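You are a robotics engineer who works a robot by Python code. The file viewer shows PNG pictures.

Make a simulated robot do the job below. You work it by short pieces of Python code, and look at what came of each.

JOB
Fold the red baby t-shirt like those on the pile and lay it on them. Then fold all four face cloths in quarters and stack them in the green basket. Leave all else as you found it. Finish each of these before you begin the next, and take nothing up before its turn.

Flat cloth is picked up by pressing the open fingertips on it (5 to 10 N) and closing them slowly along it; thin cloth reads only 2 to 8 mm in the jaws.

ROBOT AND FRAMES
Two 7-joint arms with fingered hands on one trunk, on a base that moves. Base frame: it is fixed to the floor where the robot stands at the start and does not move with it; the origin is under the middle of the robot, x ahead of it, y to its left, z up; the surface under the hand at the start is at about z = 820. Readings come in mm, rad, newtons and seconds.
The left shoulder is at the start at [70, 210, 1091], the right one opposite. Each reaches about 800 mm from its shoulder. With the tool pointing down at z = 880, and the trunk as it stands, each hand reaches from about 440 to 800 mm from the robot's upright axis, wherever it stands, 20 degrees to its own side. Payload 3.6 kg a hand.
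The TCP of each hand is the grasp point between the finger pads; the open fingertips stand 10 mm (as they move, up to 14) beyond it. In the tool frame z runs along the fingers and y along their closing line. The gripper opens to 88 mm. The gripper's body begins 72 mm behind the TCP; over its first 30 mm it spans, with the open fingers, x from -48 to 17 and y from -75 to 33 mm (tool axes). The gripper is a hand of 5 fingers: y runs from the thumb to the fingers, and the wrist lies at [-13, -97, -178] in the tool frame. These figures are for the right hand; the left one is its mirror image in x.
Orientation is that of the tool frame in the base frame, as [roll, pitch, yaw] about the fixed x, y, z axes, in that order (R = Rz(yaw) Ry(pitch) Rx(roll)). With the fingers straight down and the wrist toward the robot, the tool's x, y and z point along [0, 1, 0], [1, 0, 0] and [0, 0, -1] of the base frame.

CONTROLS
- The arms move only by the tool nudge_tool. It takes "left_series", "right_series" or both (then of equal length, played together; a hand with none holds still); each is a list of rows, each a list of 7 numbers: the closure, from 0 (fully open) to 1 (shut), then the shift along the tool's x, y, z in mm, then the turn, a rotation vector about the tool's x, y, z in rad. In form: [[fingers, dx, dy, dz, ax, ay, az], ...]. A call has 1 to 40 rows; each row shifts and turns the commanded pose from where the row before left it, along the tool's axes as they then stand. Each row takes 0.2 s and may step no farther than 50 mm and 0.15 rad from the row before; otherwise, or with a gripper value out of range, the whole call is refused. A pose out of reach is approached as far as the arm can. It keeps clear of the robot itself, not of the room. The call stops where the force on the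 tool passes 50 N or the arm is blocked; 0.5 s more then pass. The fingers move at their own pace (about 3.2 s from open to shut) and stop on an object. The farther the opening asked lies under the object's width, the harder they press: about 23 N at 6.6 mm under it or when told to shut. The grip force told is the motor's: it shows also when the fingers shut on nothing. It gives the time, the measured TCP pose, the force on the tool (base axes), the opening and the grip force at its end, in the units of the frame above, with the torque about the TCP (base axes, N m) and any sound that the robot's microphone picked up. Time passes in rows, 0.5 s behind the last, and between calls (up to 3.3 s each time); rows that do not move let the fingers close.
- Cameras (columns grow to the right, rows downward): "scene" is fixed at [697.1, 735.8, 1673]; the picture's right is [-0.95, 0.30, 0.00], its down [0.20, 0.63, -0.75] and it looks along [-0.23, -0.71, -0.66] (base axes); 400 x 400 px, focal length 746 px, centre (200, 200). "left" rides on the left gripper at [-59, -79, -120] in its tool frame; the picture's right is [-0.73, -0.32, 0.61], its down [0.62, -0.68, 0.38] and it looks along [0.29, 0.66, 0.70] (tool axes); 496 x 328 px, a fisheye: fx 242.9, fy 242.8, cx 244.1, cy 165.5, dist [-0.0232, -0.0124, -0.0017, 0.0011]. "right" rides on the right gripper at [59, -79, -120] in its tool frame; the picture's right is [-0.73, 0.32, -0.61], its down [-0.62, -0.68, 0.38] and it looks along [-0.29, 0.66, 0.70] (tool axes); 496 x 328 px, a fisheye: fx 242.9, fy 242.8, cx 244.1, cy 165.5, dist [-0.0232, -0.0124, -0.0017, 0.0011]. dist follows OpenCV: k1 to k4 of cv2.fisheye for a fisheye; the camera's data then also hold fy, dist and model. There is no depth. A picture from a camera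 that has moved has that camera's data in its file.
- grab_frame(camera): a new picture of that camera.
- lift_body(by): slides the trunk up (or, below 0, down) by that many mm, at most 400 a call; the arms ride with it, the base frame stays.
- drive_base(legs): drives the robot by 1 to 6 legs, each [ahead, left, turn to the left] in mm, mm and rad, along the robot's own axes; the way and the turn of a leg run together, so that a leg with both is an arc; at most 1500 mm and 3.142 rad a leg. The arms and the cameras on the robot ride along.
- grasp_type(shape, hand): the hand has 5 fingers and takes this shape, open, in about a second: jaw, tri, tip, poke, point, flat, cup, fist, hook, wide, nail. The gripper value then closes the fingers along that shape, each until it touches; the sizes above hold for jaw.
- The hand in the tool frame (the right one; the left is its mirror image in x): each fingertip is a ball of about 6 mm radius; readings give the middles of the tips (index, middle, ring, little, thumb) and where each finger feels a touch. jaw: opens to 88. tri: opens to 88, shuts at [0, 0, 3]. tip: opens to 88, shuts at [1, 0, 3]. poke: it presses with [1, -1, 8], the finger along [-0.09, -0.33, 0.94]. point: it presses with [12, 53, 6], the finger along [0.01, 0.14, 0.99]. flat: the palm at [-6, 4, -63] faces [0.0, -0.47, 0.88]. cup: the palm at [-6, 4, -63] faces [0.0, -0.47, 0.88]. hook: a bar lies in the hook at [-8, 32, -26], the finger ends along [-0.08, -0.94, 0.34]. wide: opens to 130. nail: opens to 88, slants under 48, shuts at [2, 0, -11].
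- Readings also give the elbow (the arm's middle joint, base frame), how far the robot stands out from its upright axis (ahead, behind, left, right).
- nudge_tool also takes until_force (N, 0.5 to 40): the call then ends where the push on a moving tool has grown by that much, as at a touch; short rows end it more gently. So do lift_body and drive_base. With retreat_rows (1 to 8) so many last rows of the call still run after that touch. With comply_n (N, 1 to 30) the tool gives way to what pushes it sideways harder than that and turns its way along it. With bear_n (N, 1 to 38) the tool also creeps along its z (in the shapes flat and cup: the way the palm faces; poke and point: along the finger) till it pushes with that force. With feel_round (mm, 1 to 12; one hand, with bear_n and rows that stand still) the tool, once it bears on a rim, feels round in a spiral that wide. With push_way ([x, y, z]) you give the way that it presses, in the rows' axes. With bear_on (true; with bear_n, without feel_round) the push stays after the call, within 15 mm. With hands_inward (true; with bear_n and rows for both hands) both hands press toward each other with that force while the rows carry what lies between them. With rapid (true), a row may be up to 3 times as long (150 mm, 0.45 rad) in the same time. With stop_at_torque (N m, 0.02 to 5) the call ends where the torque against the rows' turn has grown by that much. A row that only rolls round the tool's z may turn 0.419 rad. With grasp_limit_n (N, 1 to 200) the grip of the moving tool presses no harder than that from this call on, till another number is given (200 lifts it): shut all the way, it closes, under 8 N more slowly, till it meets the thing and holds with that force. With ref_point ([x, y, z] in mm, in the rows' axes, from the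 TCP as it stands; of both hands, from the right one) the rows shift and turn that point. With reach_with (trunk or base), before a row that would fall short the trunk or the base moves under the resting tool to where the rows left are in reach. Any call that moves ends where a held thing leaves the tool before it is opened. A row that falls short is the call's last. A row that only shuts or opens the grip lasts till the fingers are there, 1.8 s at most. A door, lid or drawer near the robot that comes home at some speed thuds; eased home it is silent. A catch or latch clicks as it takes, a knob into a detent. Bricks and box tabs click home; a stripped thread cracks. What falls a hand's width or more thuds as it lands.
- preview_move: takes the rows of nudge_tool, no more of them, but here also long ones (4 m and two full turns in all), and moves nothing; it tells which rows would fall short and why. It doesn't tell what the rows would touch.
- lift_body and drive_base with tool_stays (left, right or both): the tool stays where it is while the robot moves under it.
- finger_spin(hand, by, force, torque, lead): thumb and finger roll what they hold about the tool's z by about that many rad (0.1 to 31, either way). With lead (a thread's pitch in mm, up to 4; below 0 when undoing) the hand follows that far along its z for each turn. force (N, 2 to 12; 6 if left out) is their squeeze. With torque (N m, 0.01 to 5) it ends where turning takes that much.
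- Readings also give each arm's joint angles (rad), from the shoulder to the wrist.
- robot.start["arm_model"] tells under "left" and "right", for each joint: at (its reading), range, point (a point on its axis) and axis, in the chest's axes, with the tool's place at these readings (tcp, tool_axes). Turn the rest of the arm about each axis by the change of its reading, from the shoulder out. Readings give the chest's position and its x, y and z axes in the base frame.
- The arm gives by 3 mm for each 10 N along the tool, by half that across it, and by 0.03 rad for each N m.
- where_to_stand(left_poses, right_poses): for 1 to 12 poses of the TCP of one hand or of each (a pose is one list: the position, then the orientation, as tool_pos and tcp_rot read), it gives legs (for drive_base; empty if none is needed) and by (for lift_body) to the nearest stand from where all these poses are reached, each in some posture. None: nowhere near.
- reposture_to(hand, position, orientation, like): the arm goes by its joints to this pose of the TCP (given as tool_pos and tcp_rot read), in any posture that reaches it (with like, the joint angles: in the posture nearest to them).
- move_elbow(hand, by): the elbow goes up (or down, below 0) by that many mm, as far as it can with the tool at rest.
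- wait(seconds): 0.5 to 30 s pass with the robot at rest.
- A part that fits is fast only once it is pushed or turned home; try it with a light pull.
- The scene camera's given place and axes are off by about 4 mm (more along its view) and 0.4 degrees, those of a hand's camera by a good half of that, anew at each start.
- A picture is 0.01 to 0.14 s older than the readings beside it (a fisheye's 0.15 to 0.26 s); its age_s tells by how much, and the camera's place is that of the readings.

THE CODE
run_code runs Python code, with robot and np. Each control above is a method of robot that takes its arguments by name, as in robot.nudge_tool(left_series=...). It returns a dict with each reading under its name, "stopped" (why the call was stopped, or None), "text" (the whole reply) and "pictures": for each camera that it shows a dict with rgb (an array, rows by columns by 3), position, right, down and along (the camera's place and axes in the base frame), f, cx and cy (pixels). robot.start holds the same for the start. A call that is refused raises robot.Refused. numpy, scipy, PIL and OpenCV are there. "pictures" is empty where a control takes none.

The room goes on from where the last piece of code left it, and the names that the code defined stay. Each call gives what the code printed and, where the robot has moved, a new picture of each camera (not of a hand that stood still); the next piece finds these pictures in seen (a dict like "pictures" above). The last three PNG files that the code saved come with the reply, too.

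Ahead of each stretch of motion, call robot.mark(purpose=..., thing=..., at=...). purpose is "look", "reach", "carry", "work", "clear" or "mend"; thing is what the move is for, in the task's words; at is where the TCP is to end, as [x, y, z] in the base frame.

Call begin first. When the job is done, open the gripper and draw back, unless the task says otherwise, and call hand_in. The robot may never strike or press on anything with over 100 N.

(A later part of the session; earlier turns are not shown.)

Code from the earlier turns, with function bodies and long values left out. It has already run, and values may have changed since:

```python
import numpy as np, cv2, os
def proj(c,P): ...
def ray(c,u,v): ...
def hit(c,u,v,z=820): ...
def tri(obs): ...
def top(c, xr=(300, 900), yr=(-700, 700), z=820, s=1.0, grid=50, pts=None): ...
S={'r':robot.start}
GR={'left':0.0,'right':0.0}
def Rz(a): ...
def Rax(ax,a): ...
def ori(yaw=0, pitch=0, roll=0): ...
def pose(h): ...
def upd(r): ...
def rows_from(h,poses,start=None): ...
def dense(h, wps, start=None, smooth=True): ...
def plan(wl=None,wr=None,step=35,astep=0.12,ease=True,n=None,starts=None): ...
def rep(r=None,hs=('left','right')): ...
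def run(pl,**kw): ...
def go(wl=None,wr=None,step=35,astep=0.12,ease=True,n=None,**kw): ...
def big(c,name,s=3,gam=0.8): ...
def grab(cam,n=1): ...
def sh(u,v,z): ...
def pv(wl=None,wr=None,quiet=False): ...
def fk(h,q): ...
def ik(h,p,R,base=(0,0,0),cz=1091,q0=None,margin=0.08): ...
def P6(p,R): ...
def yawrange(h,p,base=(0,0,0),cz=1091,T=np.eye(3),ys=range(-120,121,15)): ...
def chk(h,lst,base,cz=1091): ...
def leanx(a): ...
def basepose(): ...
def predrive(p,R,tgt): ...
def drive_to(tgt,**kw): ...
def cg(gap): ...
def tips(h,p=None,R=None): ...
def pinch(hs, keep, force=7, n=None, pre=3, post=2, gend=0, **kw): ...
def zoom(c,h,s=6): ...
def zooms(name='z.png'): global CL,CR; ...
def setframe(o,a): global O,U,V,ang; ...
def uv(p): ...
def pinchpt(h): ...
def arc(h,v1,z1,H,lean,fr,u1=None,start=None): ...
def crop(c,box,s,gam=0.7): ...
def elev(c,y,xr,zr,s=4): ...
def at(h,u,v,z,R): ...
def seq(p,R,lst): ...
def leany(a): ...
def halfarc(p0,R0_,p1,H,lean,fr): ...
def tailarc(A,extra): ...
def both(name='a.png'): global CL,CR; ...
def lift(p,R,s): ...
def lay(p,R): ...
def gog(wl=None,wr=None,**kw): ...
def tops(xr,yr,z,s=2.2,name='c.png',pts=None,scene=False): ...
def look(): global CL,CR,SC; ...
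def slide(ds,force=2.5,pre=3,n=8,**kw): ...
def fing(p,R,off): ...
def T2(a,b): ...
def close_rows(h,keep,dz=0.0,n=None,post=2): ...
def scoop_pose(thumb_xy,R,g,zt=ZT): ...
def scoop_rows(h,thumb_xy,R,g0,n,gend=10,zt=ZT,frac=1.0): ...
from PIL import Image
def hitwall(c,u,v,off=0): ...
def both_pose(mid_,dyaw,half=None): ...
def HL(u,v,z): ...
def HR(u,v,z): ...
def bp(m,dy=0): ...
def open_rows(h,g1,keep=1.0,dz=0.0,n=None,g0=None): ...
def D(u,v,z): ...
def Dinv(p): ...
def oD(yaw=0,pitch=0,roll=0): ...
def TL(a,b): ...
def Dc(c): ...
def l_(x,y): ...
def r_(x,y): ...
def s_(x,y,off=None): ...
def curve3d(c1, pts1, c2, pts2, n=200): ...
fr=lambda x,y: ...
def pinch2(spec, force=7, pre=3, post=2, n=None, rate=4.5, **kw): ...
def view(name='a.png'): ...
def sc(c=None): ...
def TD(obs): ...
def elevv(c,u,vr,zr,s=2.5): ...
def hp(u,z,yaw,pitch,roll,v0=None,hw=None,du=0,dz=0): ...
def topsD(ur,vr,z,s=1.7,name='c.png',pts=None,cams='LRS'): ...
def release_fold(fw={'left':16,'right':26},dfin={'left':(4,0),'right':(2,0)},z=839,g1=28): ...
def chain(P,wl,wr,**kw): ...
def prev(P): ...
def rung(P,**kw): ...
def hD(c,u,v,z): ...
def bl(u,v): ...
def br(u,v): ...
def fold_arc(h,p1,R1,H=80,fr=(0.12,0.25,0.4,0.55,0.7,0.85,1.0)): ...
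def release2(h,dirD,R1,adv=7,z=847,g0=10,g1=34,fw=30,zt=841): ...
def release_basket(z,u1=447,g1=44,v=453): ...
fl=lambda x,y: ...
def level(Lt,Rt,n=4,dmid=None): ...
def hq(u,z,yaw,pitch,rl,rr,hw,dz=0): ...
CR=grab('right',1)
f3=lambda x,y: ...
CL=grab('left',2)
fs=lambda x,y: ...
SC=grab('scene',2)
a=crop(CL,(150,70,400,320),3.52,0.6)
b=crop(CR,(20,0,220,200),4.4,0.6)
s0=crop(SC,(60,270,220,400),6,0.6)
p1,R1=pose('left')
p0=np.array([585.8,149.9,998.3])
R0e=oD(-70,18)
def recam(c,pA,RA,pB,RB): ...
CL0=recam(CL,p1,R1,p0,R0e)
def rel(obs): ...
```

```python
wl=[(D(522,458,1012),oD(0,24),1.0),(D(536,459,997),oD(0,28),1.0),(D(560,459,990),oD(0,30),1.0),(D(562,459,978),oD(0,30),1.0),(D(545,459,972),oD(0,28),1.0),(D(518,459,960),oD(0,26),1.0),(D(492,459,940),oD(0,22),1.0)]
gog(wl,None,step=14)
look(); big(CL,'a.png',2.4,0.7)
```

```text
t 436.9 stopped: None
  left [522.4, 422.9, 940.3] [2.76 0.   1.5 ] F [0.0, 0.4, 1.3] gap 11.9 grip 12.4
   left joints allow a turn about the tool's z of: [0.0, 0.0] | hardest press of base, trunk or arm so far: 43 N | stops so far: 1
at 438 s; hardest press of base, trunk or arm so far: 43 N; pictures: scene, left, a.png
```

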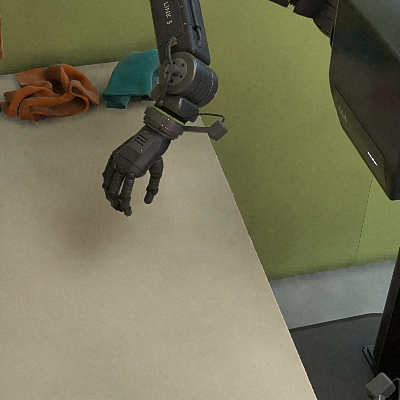

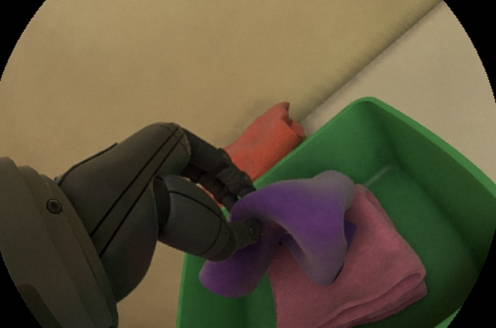

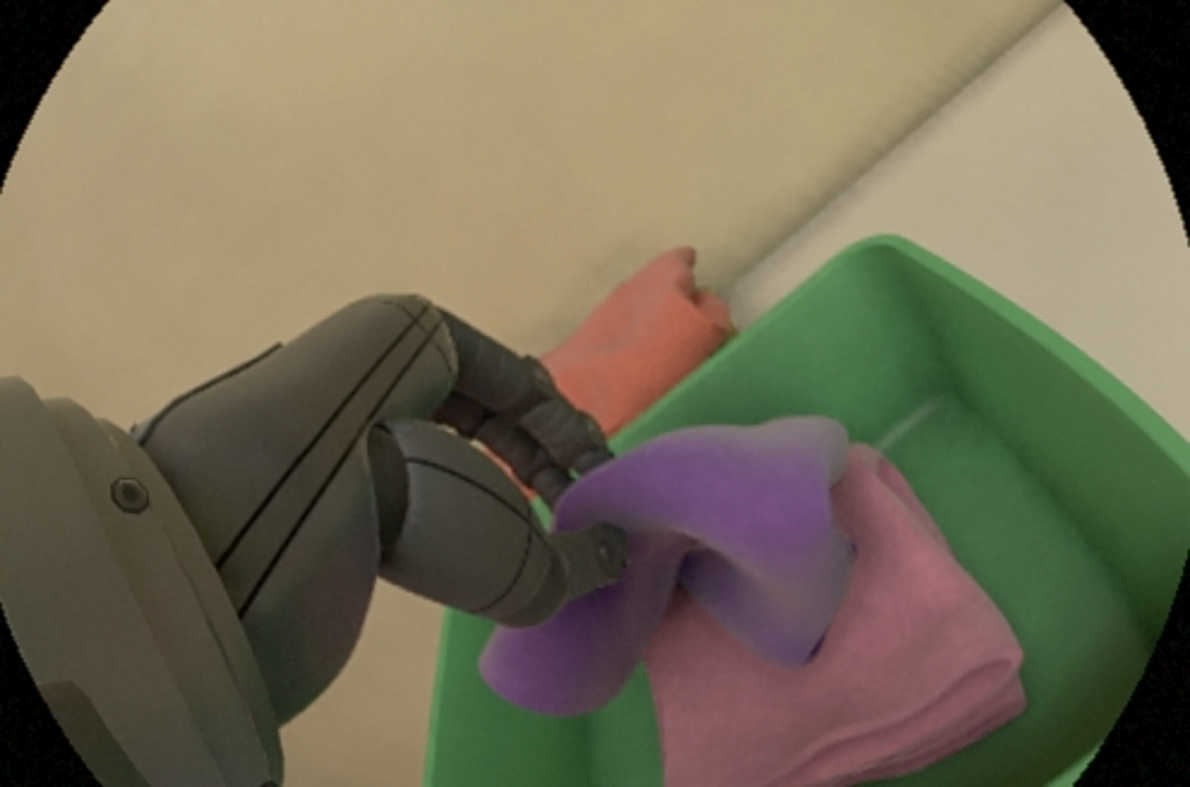

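```python
for px in [(335,277),(356,228),(284,243),(268,272),(360,187),(425,273),(428,293)]:
    print(px,hD(CL,*px,843),hD(CL,*px,865))
crop(CL,(180,140,440,328),6,0.55).save('b.png')
```

```text
(335, 277) [476. 453. 843.] [463.5 446.4 865. ]
(356, 228) [508.  417.6 843. ] [491.6 415.3 865. ]
(284, 243) [545.9 492.1 843. ] [524.9 480.7 865. ]
(268, 272) [521.9 518.9 843. ] [503.8 504.2 865. ]
(360, 187) [546.5 392.7 843. ] [525.4 393.4 865. ]
(425, 273) [431.4 388.2 843. ] [424.4 389.5 865. ]
(428, 293) [416.2 393.3 843. ] [411. 394. 865.]
at 438 s; hardest press of base, trunk or arm so far: 43 N; pictures: b.png
```

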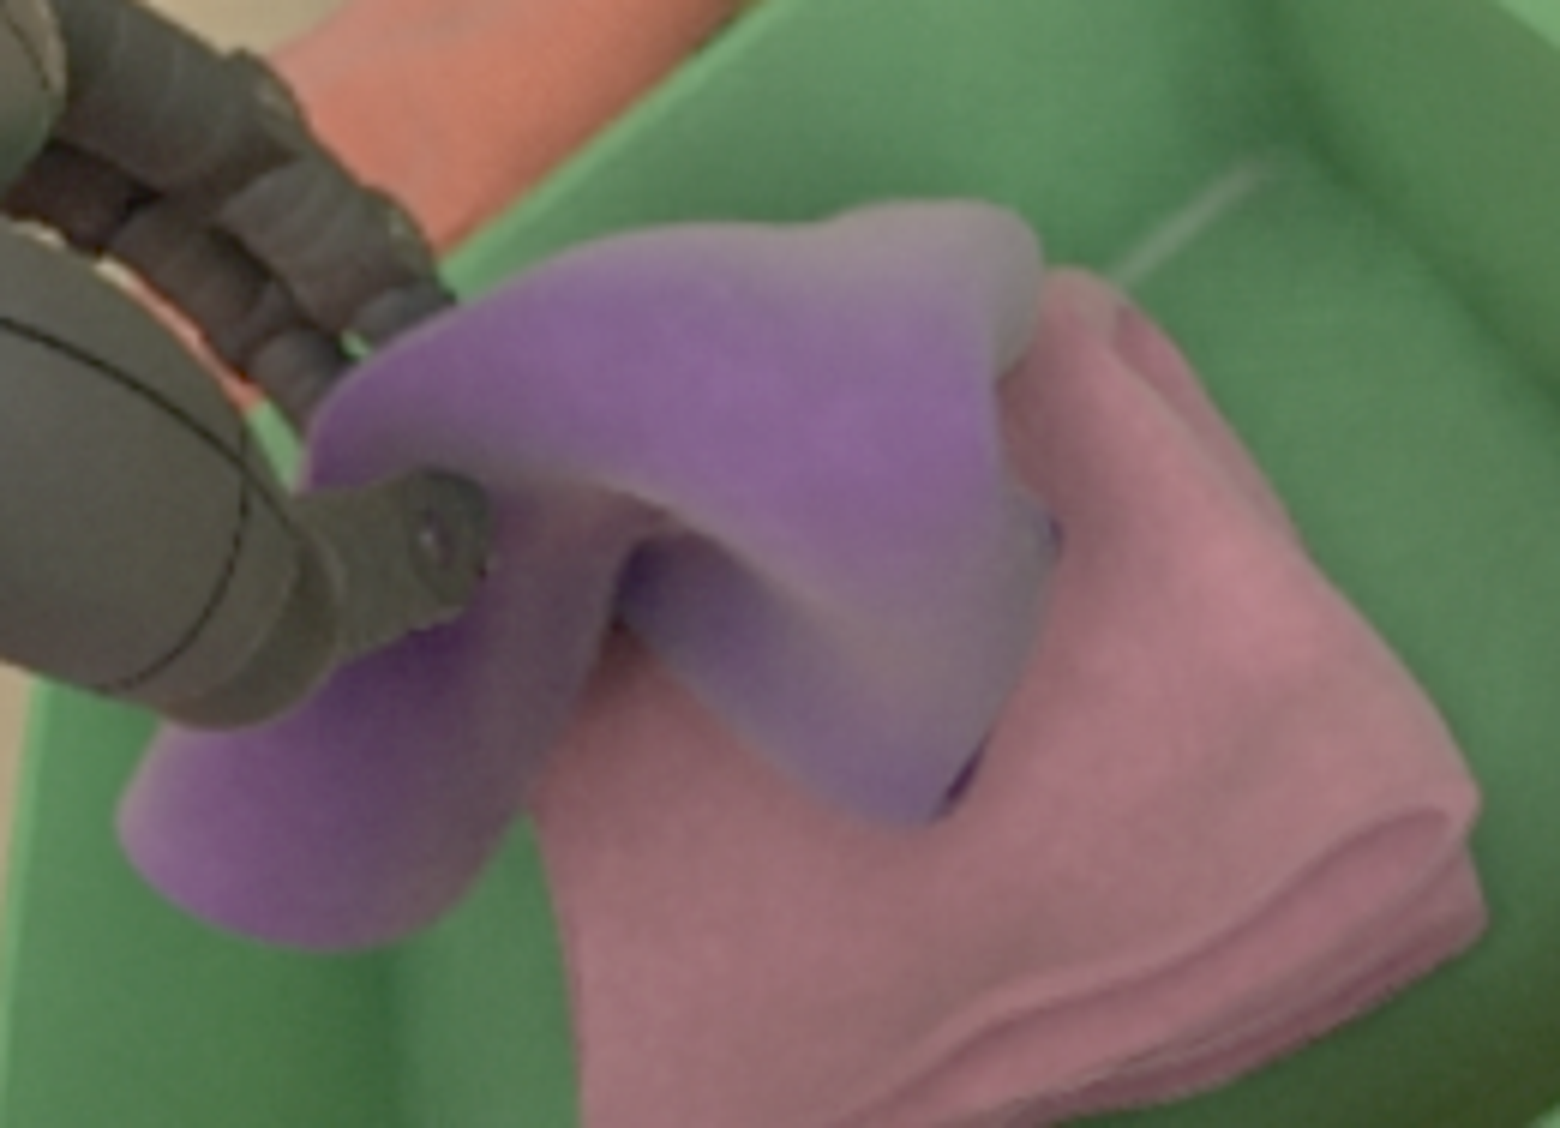

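```python
robot.mark(purpose='mend',thing='hem of the purple face cloth, laid again into the green basket',at=[float(x) for x in D(440,459,868)])
wl=[(D(500,459,990),oD(0,24),1.0),(D(520,459,1045),oD(0,26),1.0),(D(560,459,1075),oD(2,28),1.0),(D(606,459,1072),oD(5,30),1.0),(D(608,459,1042),oD(5,30),1.0)]
gog(wl,None,step=26)
look(); big(CL,'a.png',2.4,0.7)
```

```text
t 440.5 stopped: None
  left [638.6, 415.4, 1041.1] [2.62 0.   1.59] F [-1.2, 0.5, 0.8] gap 11.7 grip 11.1
   left joints allow a turn about the tool's z of: [1.396, -1.222] | hardest press of base, trunk or arm so far: 43 N | stops so far: 1
at 441 s; hardest press of base, trunk or arm so far: 43 N; pictures: scene, left, a.png
```

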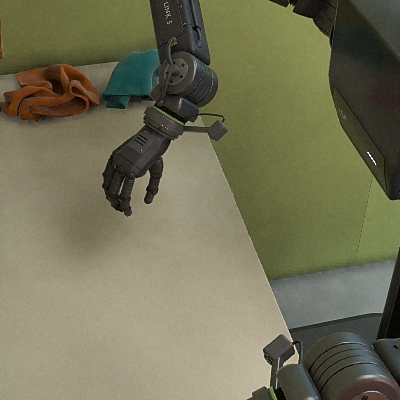

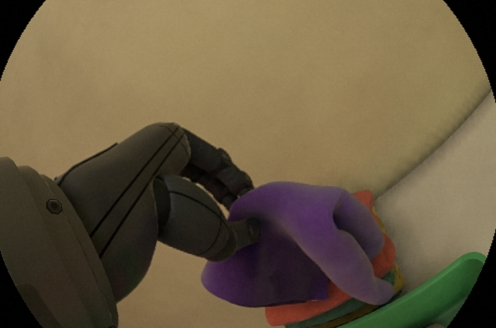

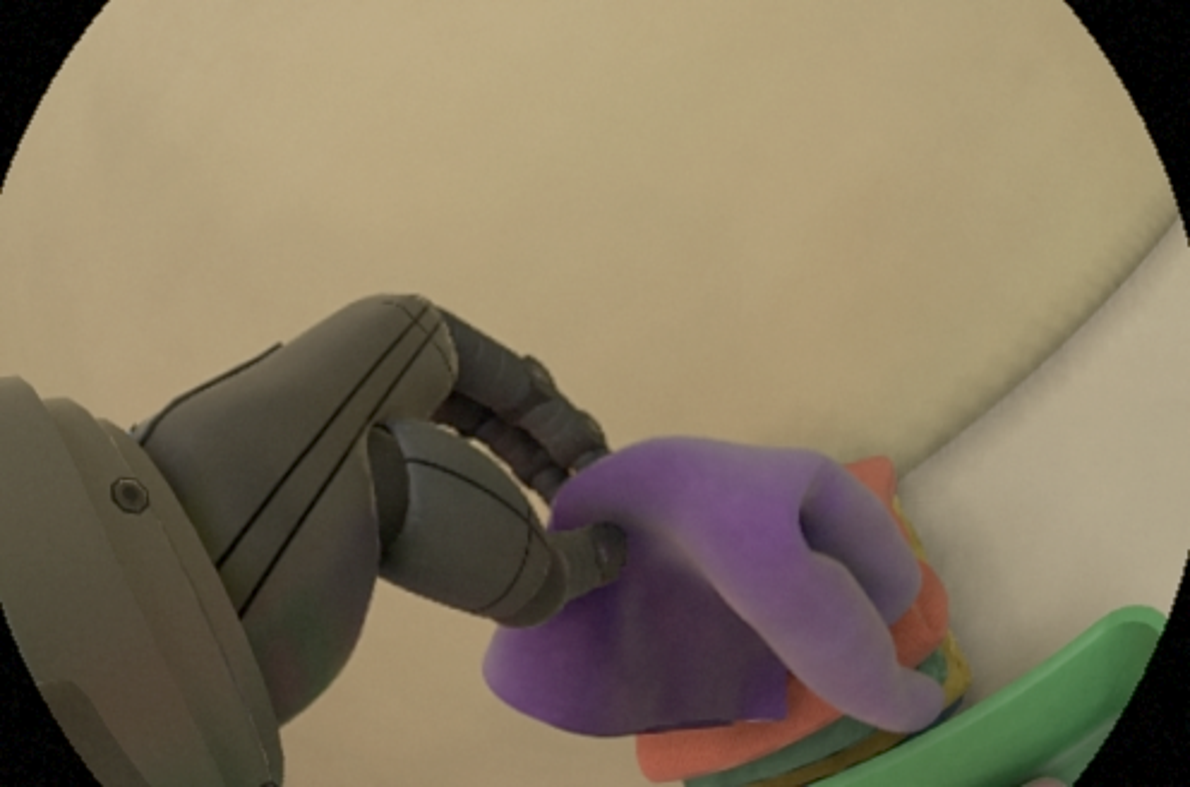

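```python
print(hD(CL,385,302,897),hD(CL,385,302,910),hD(CL,328,298,900))
wl=[(D(590,459,1020),oD(4,30),1.0),(D(560,459,1000),oD(3,30),1.0),(D(525,459,975),oD(2,30),1.0),(D(492,459,945),oD(0,28),1.0)]
gog(wl,None,step=16)
look(); big(CL,'a.png',2.4,0.7)
```

```text
[583.4 428.4 897. ] [577.3 426.  910. ] [617.2 483.  900. ]
t 444.2 stopped: None
  left [522.9, 423.6, 945.2] [ 2.66 -0.    1.5 ] F [-0.5, 0.6, 1.1] gap 11.7 grip 11.7
   left joints allow a turn about the tool's z of: [0.0, 0.0] | hardest press of base, trunk or arm so far: 43 N | stops so far: 1
at 445 s; hardest press of base, trunk or arm so far: 43 N; pictures: scene, left, a.png
```

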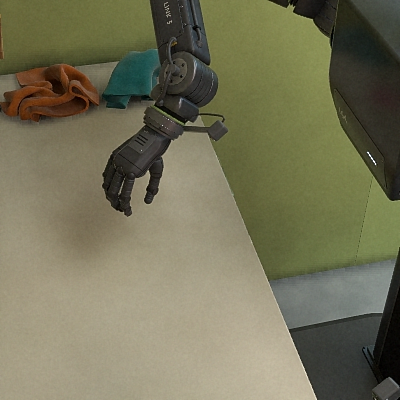

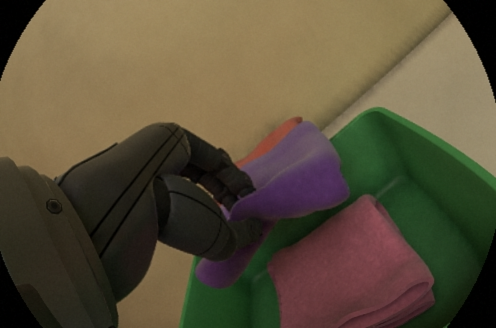

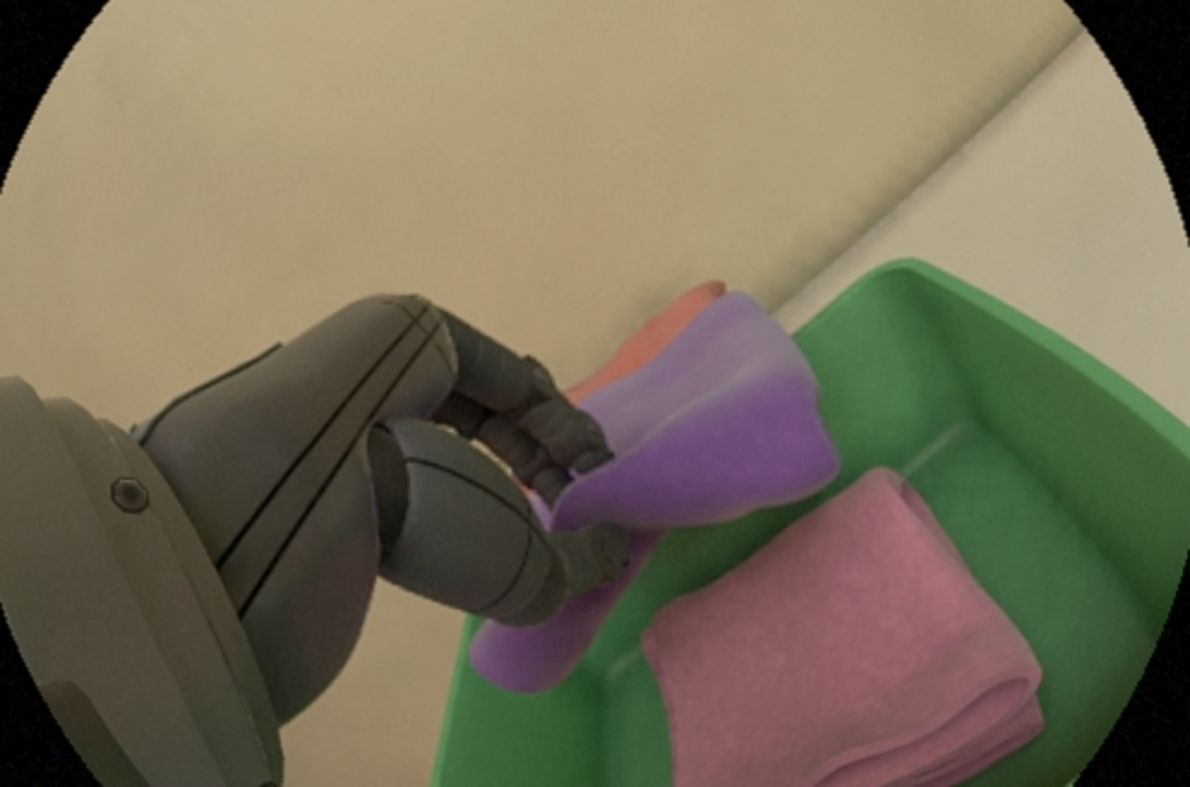

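```python
wl=[(D(474,458,915),oD(0,23),1.0),(D(456,457,890),oD(0,15),1.0),(D(440,456,872),oD(0,8),1.0)]
gog(wl,None,step=16)
look(); big(CL,'a.png',2.4,0.7)
```

```text
t 446.6 stopped: None
  left [470.8, 423.6, 872.4] [3.  0.  1.5] F [0.3, -0.1, 1.6] gap 10.9 grip 12.3
   left joints allow a turn about the tool's z of: [1.396, -1.222] | hardest press of base, trunk or arm so far: 43 N | stops so far: 1
at 447 s; hardest press of base, trunk or arm so far: 43 N; pictures: scene, left, a.png
```

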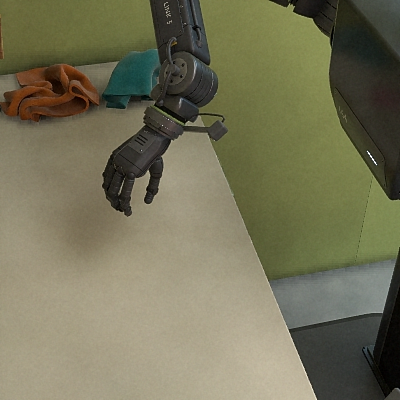

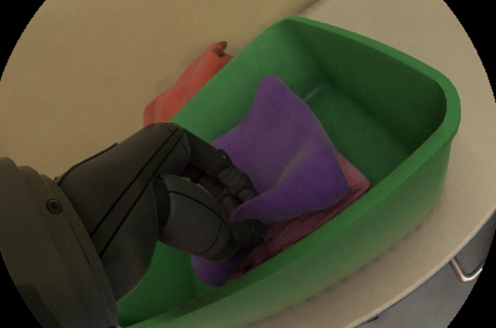

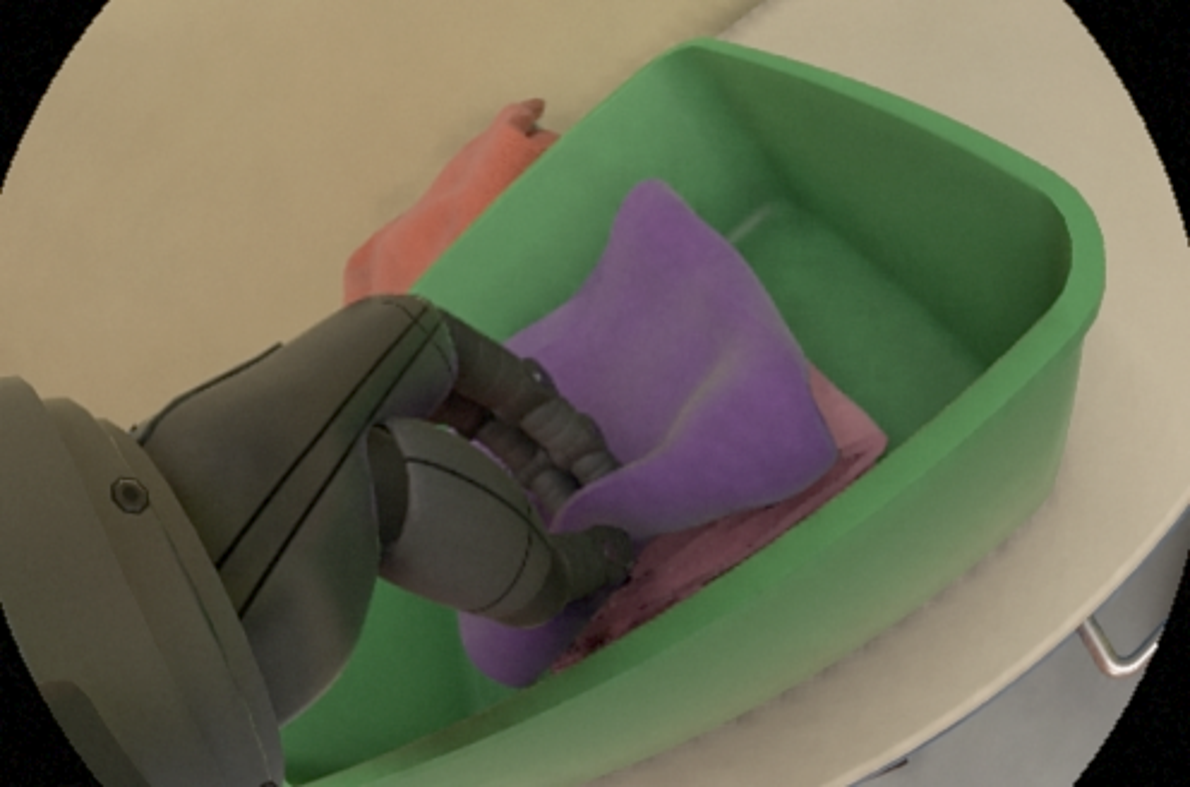

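```python
for px in [(272,76),(243,122),(213,143),(349,190),(369,184),(320,118)]:
    print(px,hD(CL,*px,843),hD(CL,*px,860),hD(CL,*px,880))
print(S['r']['left_elbow'] if 'left_elbow' in S['r'] else S['r'].keys())
```

```text
(272, 76) [618.  384.2 843. ] [584.4 385.7 860. ] [544.8 387.5 880. ]
(243, 122) [580.9 445.1 843. ] [551.8 439.1 860. ] [517.7 432.1 880. ]
(213, 143) [592.9 492.1 843. ] [562.3 480.3 860. ] [526.4 466.4 880. ]
(349, 190) [428.8 398.9 843. ] [418.5 398.6 860. ] [406.3 398.2 880. ]
(369, 184) [422.7 386.1 843. ] [413.1 387.4 860. ] [401.9 388.9 880. ]
(320, 118) [501. 381. 843.] [481.8 382.9 860. ] [459.2 385.1 880. ]
[63.0, 437.0, 1096.0]
at 447 s; hardest press of base, trunk or arm so far: 43 N; pictures: none, as the robot has not moved
```

```python
robot.mark(purpose='clear',thing='purple face cloth in the green basket',at=[float(x) for x in D(447,450,990)])
R1=oD(0,0); q=D(434,456,868)
o=[(D(436,456,870),oD(0,5),1.0),(q,oD(0,3),1.0)]
for i in range(1,7): o.append((q+D(0.3*i,0,0),oD(0,3-0.5*i),cg(10+5*i)))
q=o[-1][0]
for du,dz in [(-1,2),(-2,11),(-3,27),(-3,50),(2,80),(8,105),(12,120)]: o.append((q+D(du,0,dz),R1,cg(40)))
rung({'left':o})
look(); big(CL,'a.png',2.4,0.7); topsD((360,620),(320,600),860,s=2.2,cams='L')
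```

```text
t 450.2 stopped: None
  left [478.4, 423.8, 988.4] [-3.14 -0.    1.5 ] F [-0.7, -0.4, 0.2] gap 39.8 grip 0.0
   left joints allow a turn about the tool's z of: [0.698, -0.698] | hardest press of base, trunk or arm so far: 43 N | stops so far: 1
at 450 s; hardest press of base, trunk or arm so far: 43 N; pictures: scene, left, a.png, c.png
```

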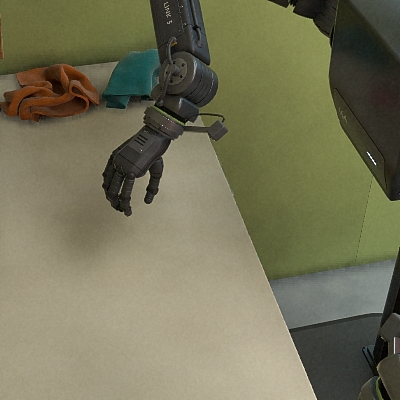

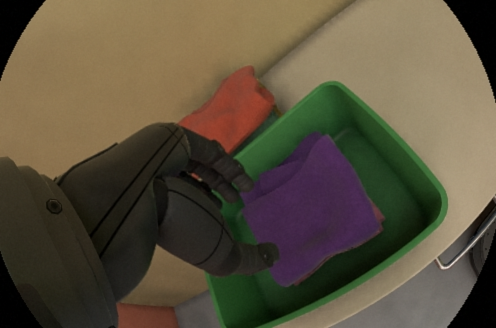

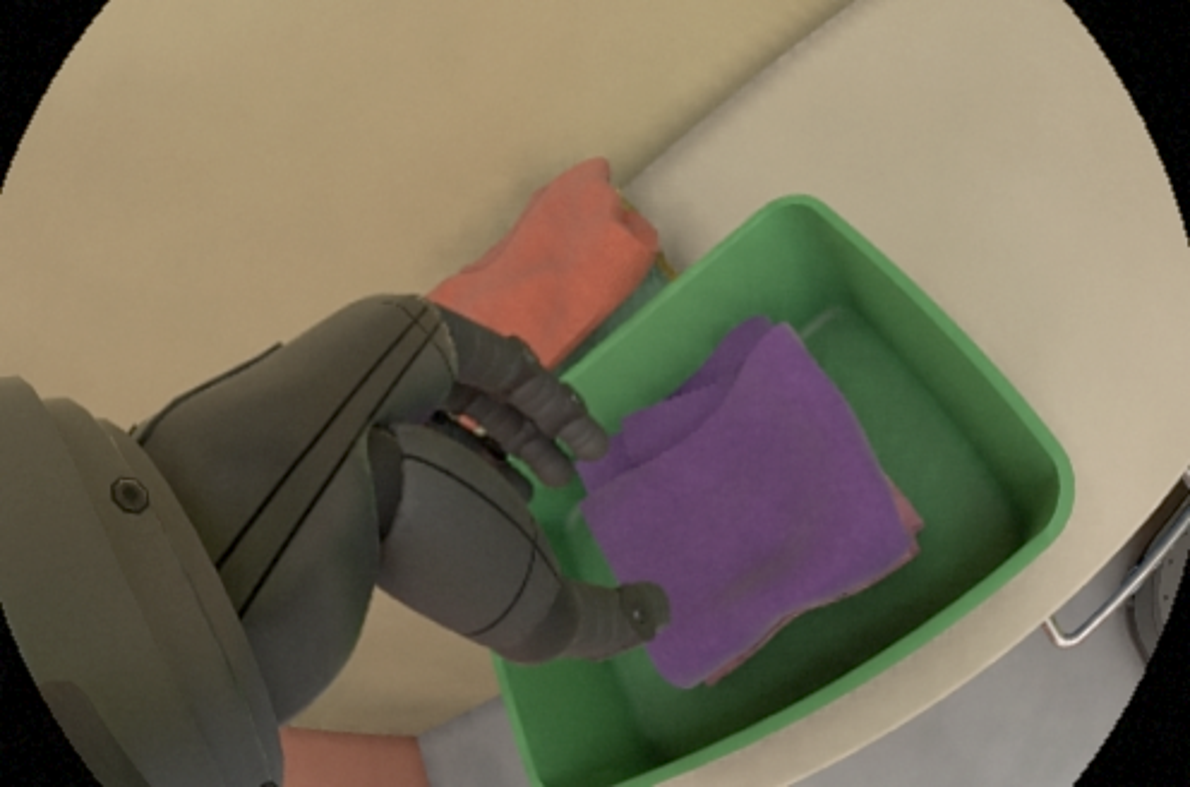

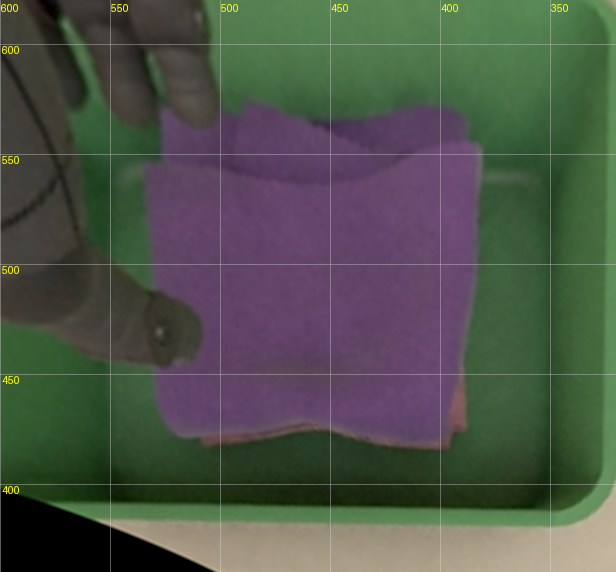

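```python
Rp=oD(0,22)
robot.mark(purpose='work',thing='smooth the corner of the purple face cloth into line',at=[float(x) for x in D(550,512,860)])
r=upd(robot.grasp_type(shape='poke',hand='left')); GR['left']=0.0
print(r['left_fingertips'],r['left_finger_gap'])
gog([(D(500,468,960),oD(0,12),None),(D(538,477,915),oD(0,20),None),(D(550,479,882),Rp,None)],None,step=28)
look(); big(CL,'a.png',2.4,0.7); topsD((420,620),(360,580),858,s=3,cams='L',pts=[(552,478)])
```

```text
[[-2.0, 2.4, 2.7], [6.4, -2.9, -36.2], [20.5, -5.1, -42.5], [31.2, -6.3, -46.0], [-9.2, 2.1, -31.8]] 0.0
t 454.5 stopped: None
  left [582.0, 438.9, 882.4] [2.76 0.   1.51] F [-1.3, 0.2, 1.5] gap 0.0 grip 0.1
   left joints allow a turn about the tool's z of: [0.0, 0.0] | hardest press of base, trunk or arm so far: 43 N | stops so far: 1
at 454 s; hardest press of base, trunk or arm so far: 43 N; pictures: scene, left, a.png, c.png
```

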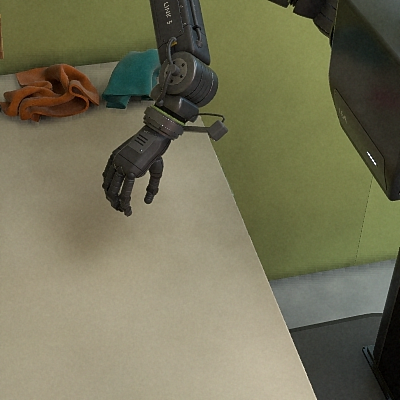

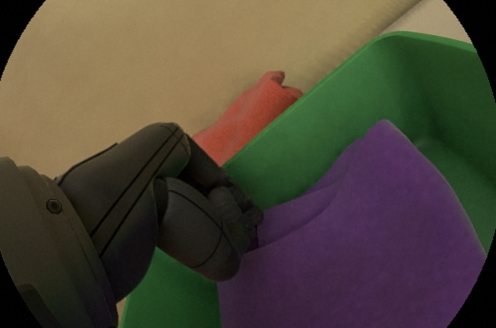

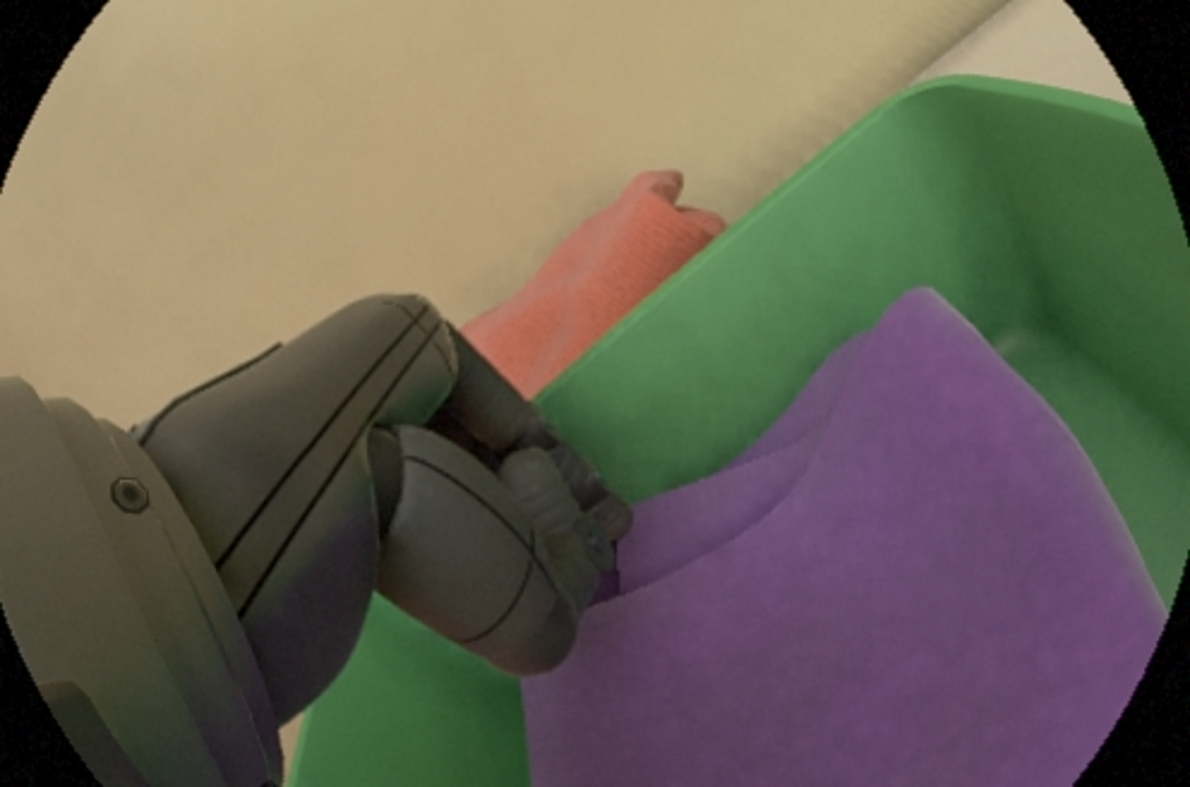

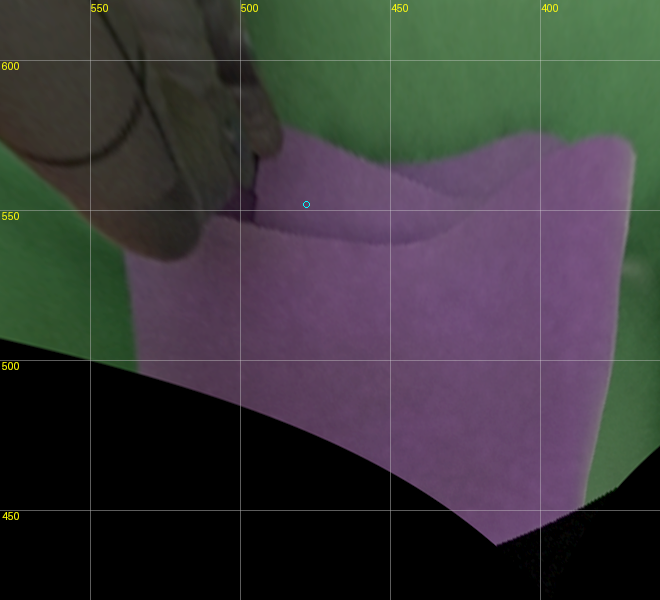

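```python
gog([(D(550,478,863),Rp,None)],None,step=12)
r=slide({'left':D(-2,32,0)[:2]},force=2.0,pre=3,n=7)
print(Dinv(pose('left')[0]))
look(); big(CL,'a.png',2.4,0.7); topsD((420,620),(360,580),858,s=3,cams='L')
```

```text
t 455.3 stopped: None
  left [582.0, 438.8, 862.7] [2.76 0.   1.5 ] F [-0.7, 0.5, 2.3] gap 0.0 grip 0.0
   left joints allow a turn about the tool's z of: [0.0, 0.0] | hardest press of base, trunk or arm so far: 43 N | stops so far: 1
t 457.9 stopped: None
  left [582.1, 470.1, 864.0] [2.76 0.   1.5 ] F [-0.7, 0.2, 1.4] gap 0.0 grip 0.1
   left joints allow a turn about the tool's z of: [0.0, 0.0] | hardest press of base, trunk or arm so far: 43 N | stops so far: 1
[547.88951535 509.56010339 864.        ]
at 458 s; hardest press of base, trunk or arm so far: 43 N; pictures: scene, left, a.png, c.png
```

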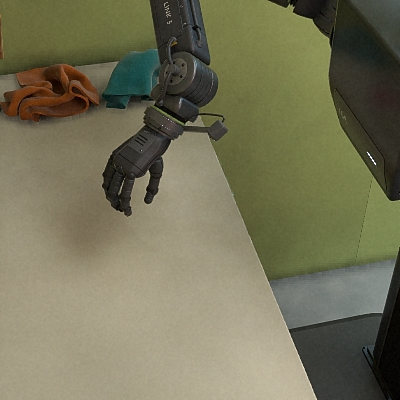

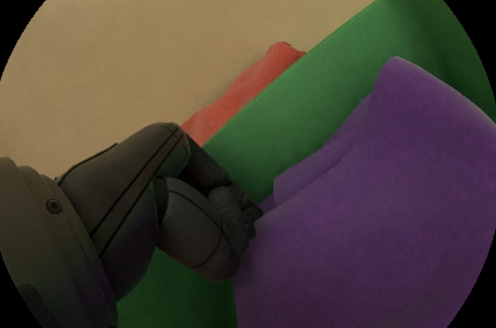

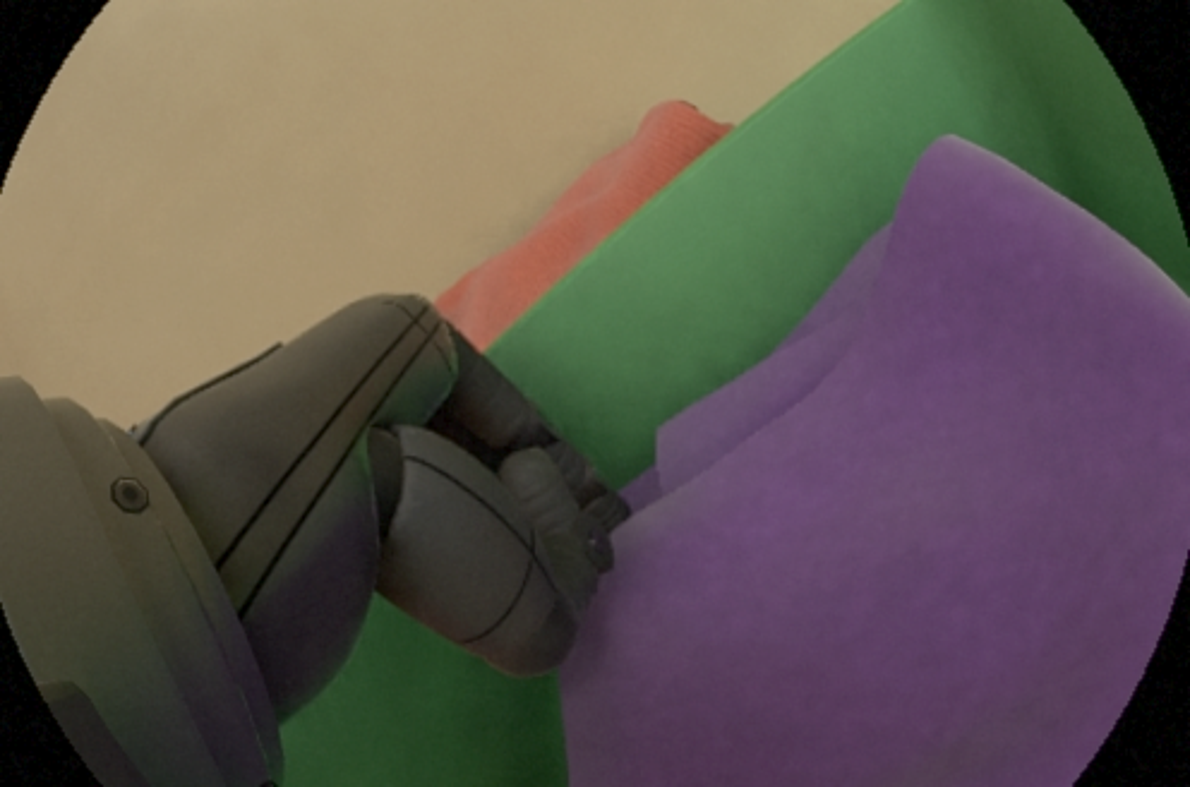

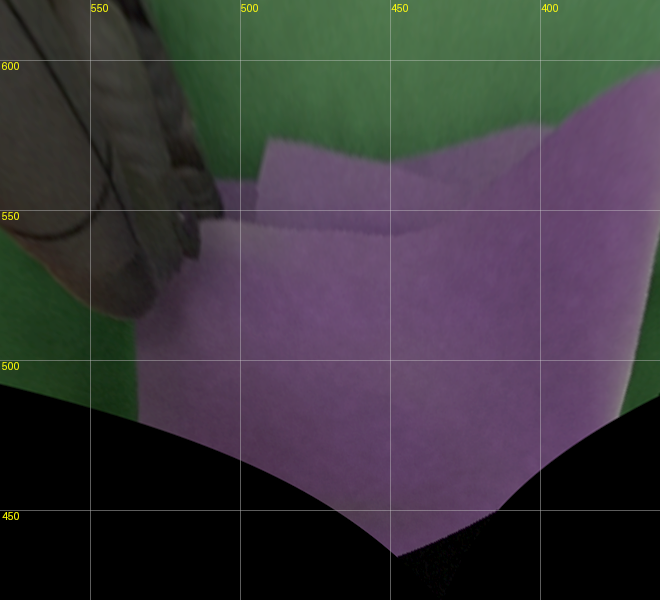

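```python
robot.mark(purpose='mend',thing='smooth the corner of the purple face cloth into line',at=[float(x) for x in D(550,508,856)])
gog([(D(551,502,872),Rp,None),(D(551,482,872),Rp,None),(D(551,476,855),Rp,None)],None,step=16)
r=slide({'left':D(-2,31,0)[:2]},force=4.0,pre=3,n=7)
print(Dinv(pose('left')[0]))
look(); big(CL,'a.png',2.4,0.7); topsD((420,620),(360,580),856,s=3,cams='L')
```

```text
t 459.6 stopped: None
  left [582.7, 436.3, 855.4] [ 2.76 -0.    1.5 ] F [-1.1, 0.1, 2.5] gap 0.0 grip 0.0
   left_touch: [-, [9.1, 34.7, -22.7], -, -, -] | left joints allow a turn about the tool's z of: [0.0, 0.0] | hardest press of base, trunk or arm so far: 43 N | stops so far: 1
t 462.3 stopped: None
  left [583.1, 467.1, 854.3] [ 2.76 -0.    1.5 ] F [-0.9, -1.5, 2.3] gap 0.0 grip 0.2
   left joints allow a turn about the tool's z of: [0.0, 0.0] | hardest press of base, trunk or arm so far: 43 N | stops so far: 1
[549.09634882 506.63716772 854.3       ]
at 462 s; hardest press of base, trunk or arm so far: 43 N; pictures: scene, left, a.png, c.png
```

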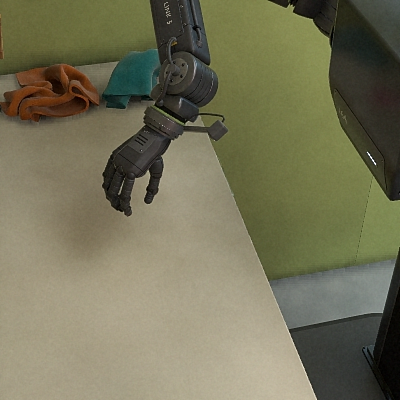

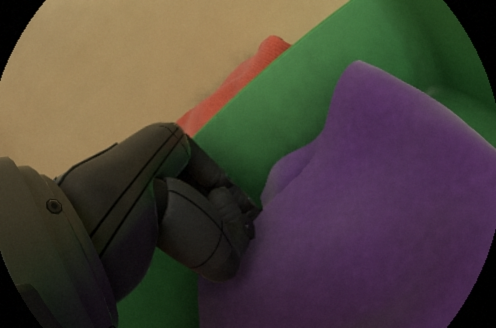

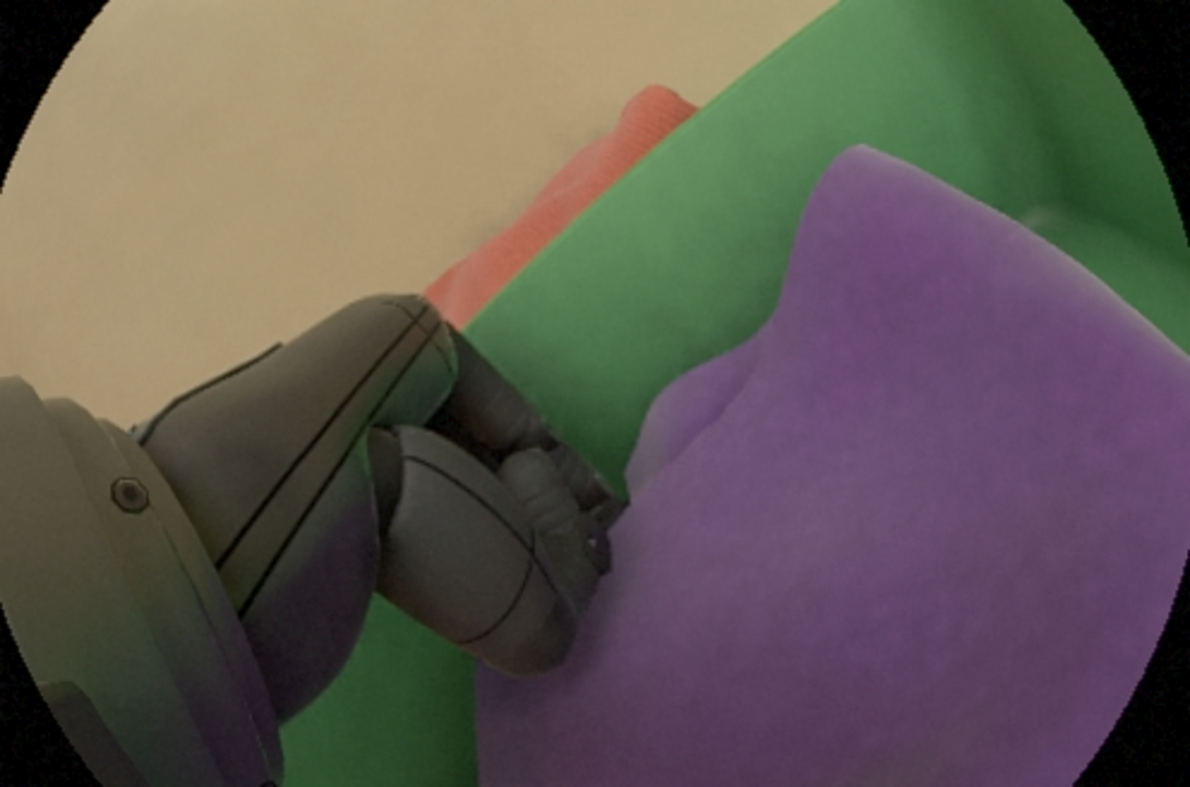

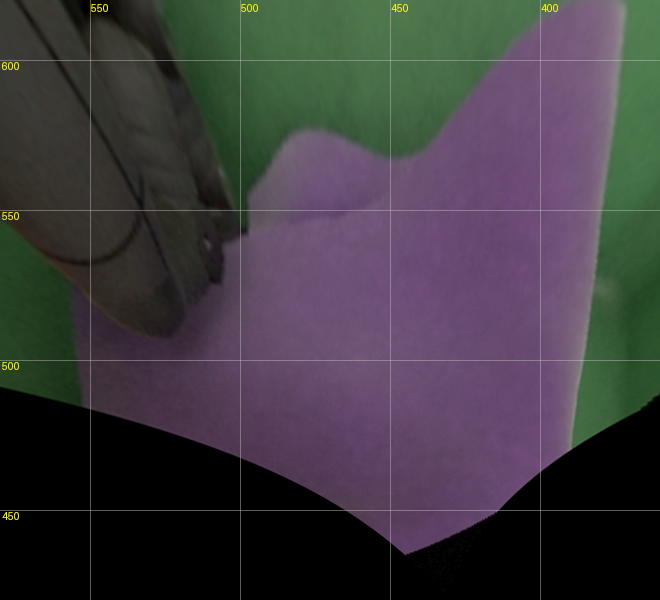

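```python
robot.mark(purpose='clear',thing='purple face cloth in the green basket',at=[float(x) for x in D(490,500,985)])
gog([(D(547,507,875),Rp,None),(D(530,507,925),oD(0,14),None),(D(490,505,985),oD(0,2),None)],None,step=28)
look(); big(CL,'a.png',2.4,0.7); topsD((360,620),(320,600),858,s=2.6,cams='L')
```

```text
t 464.5 stopped: None
  left [524.2, 469.9, 984.5] [3.11 0.   1.51] F [-0.1, -0.2, 0.4] gap 0.0 grip 0.1
   left joints allow a turn about the tool's z of: [0.698, -0.873] | hardest press of base, trunk or arm so far: 43 N | stops so far: 1
at 464 s; hardest press of base, trunk or arm so far: 43 N; pictures: scene, left, a.png, c.png
```

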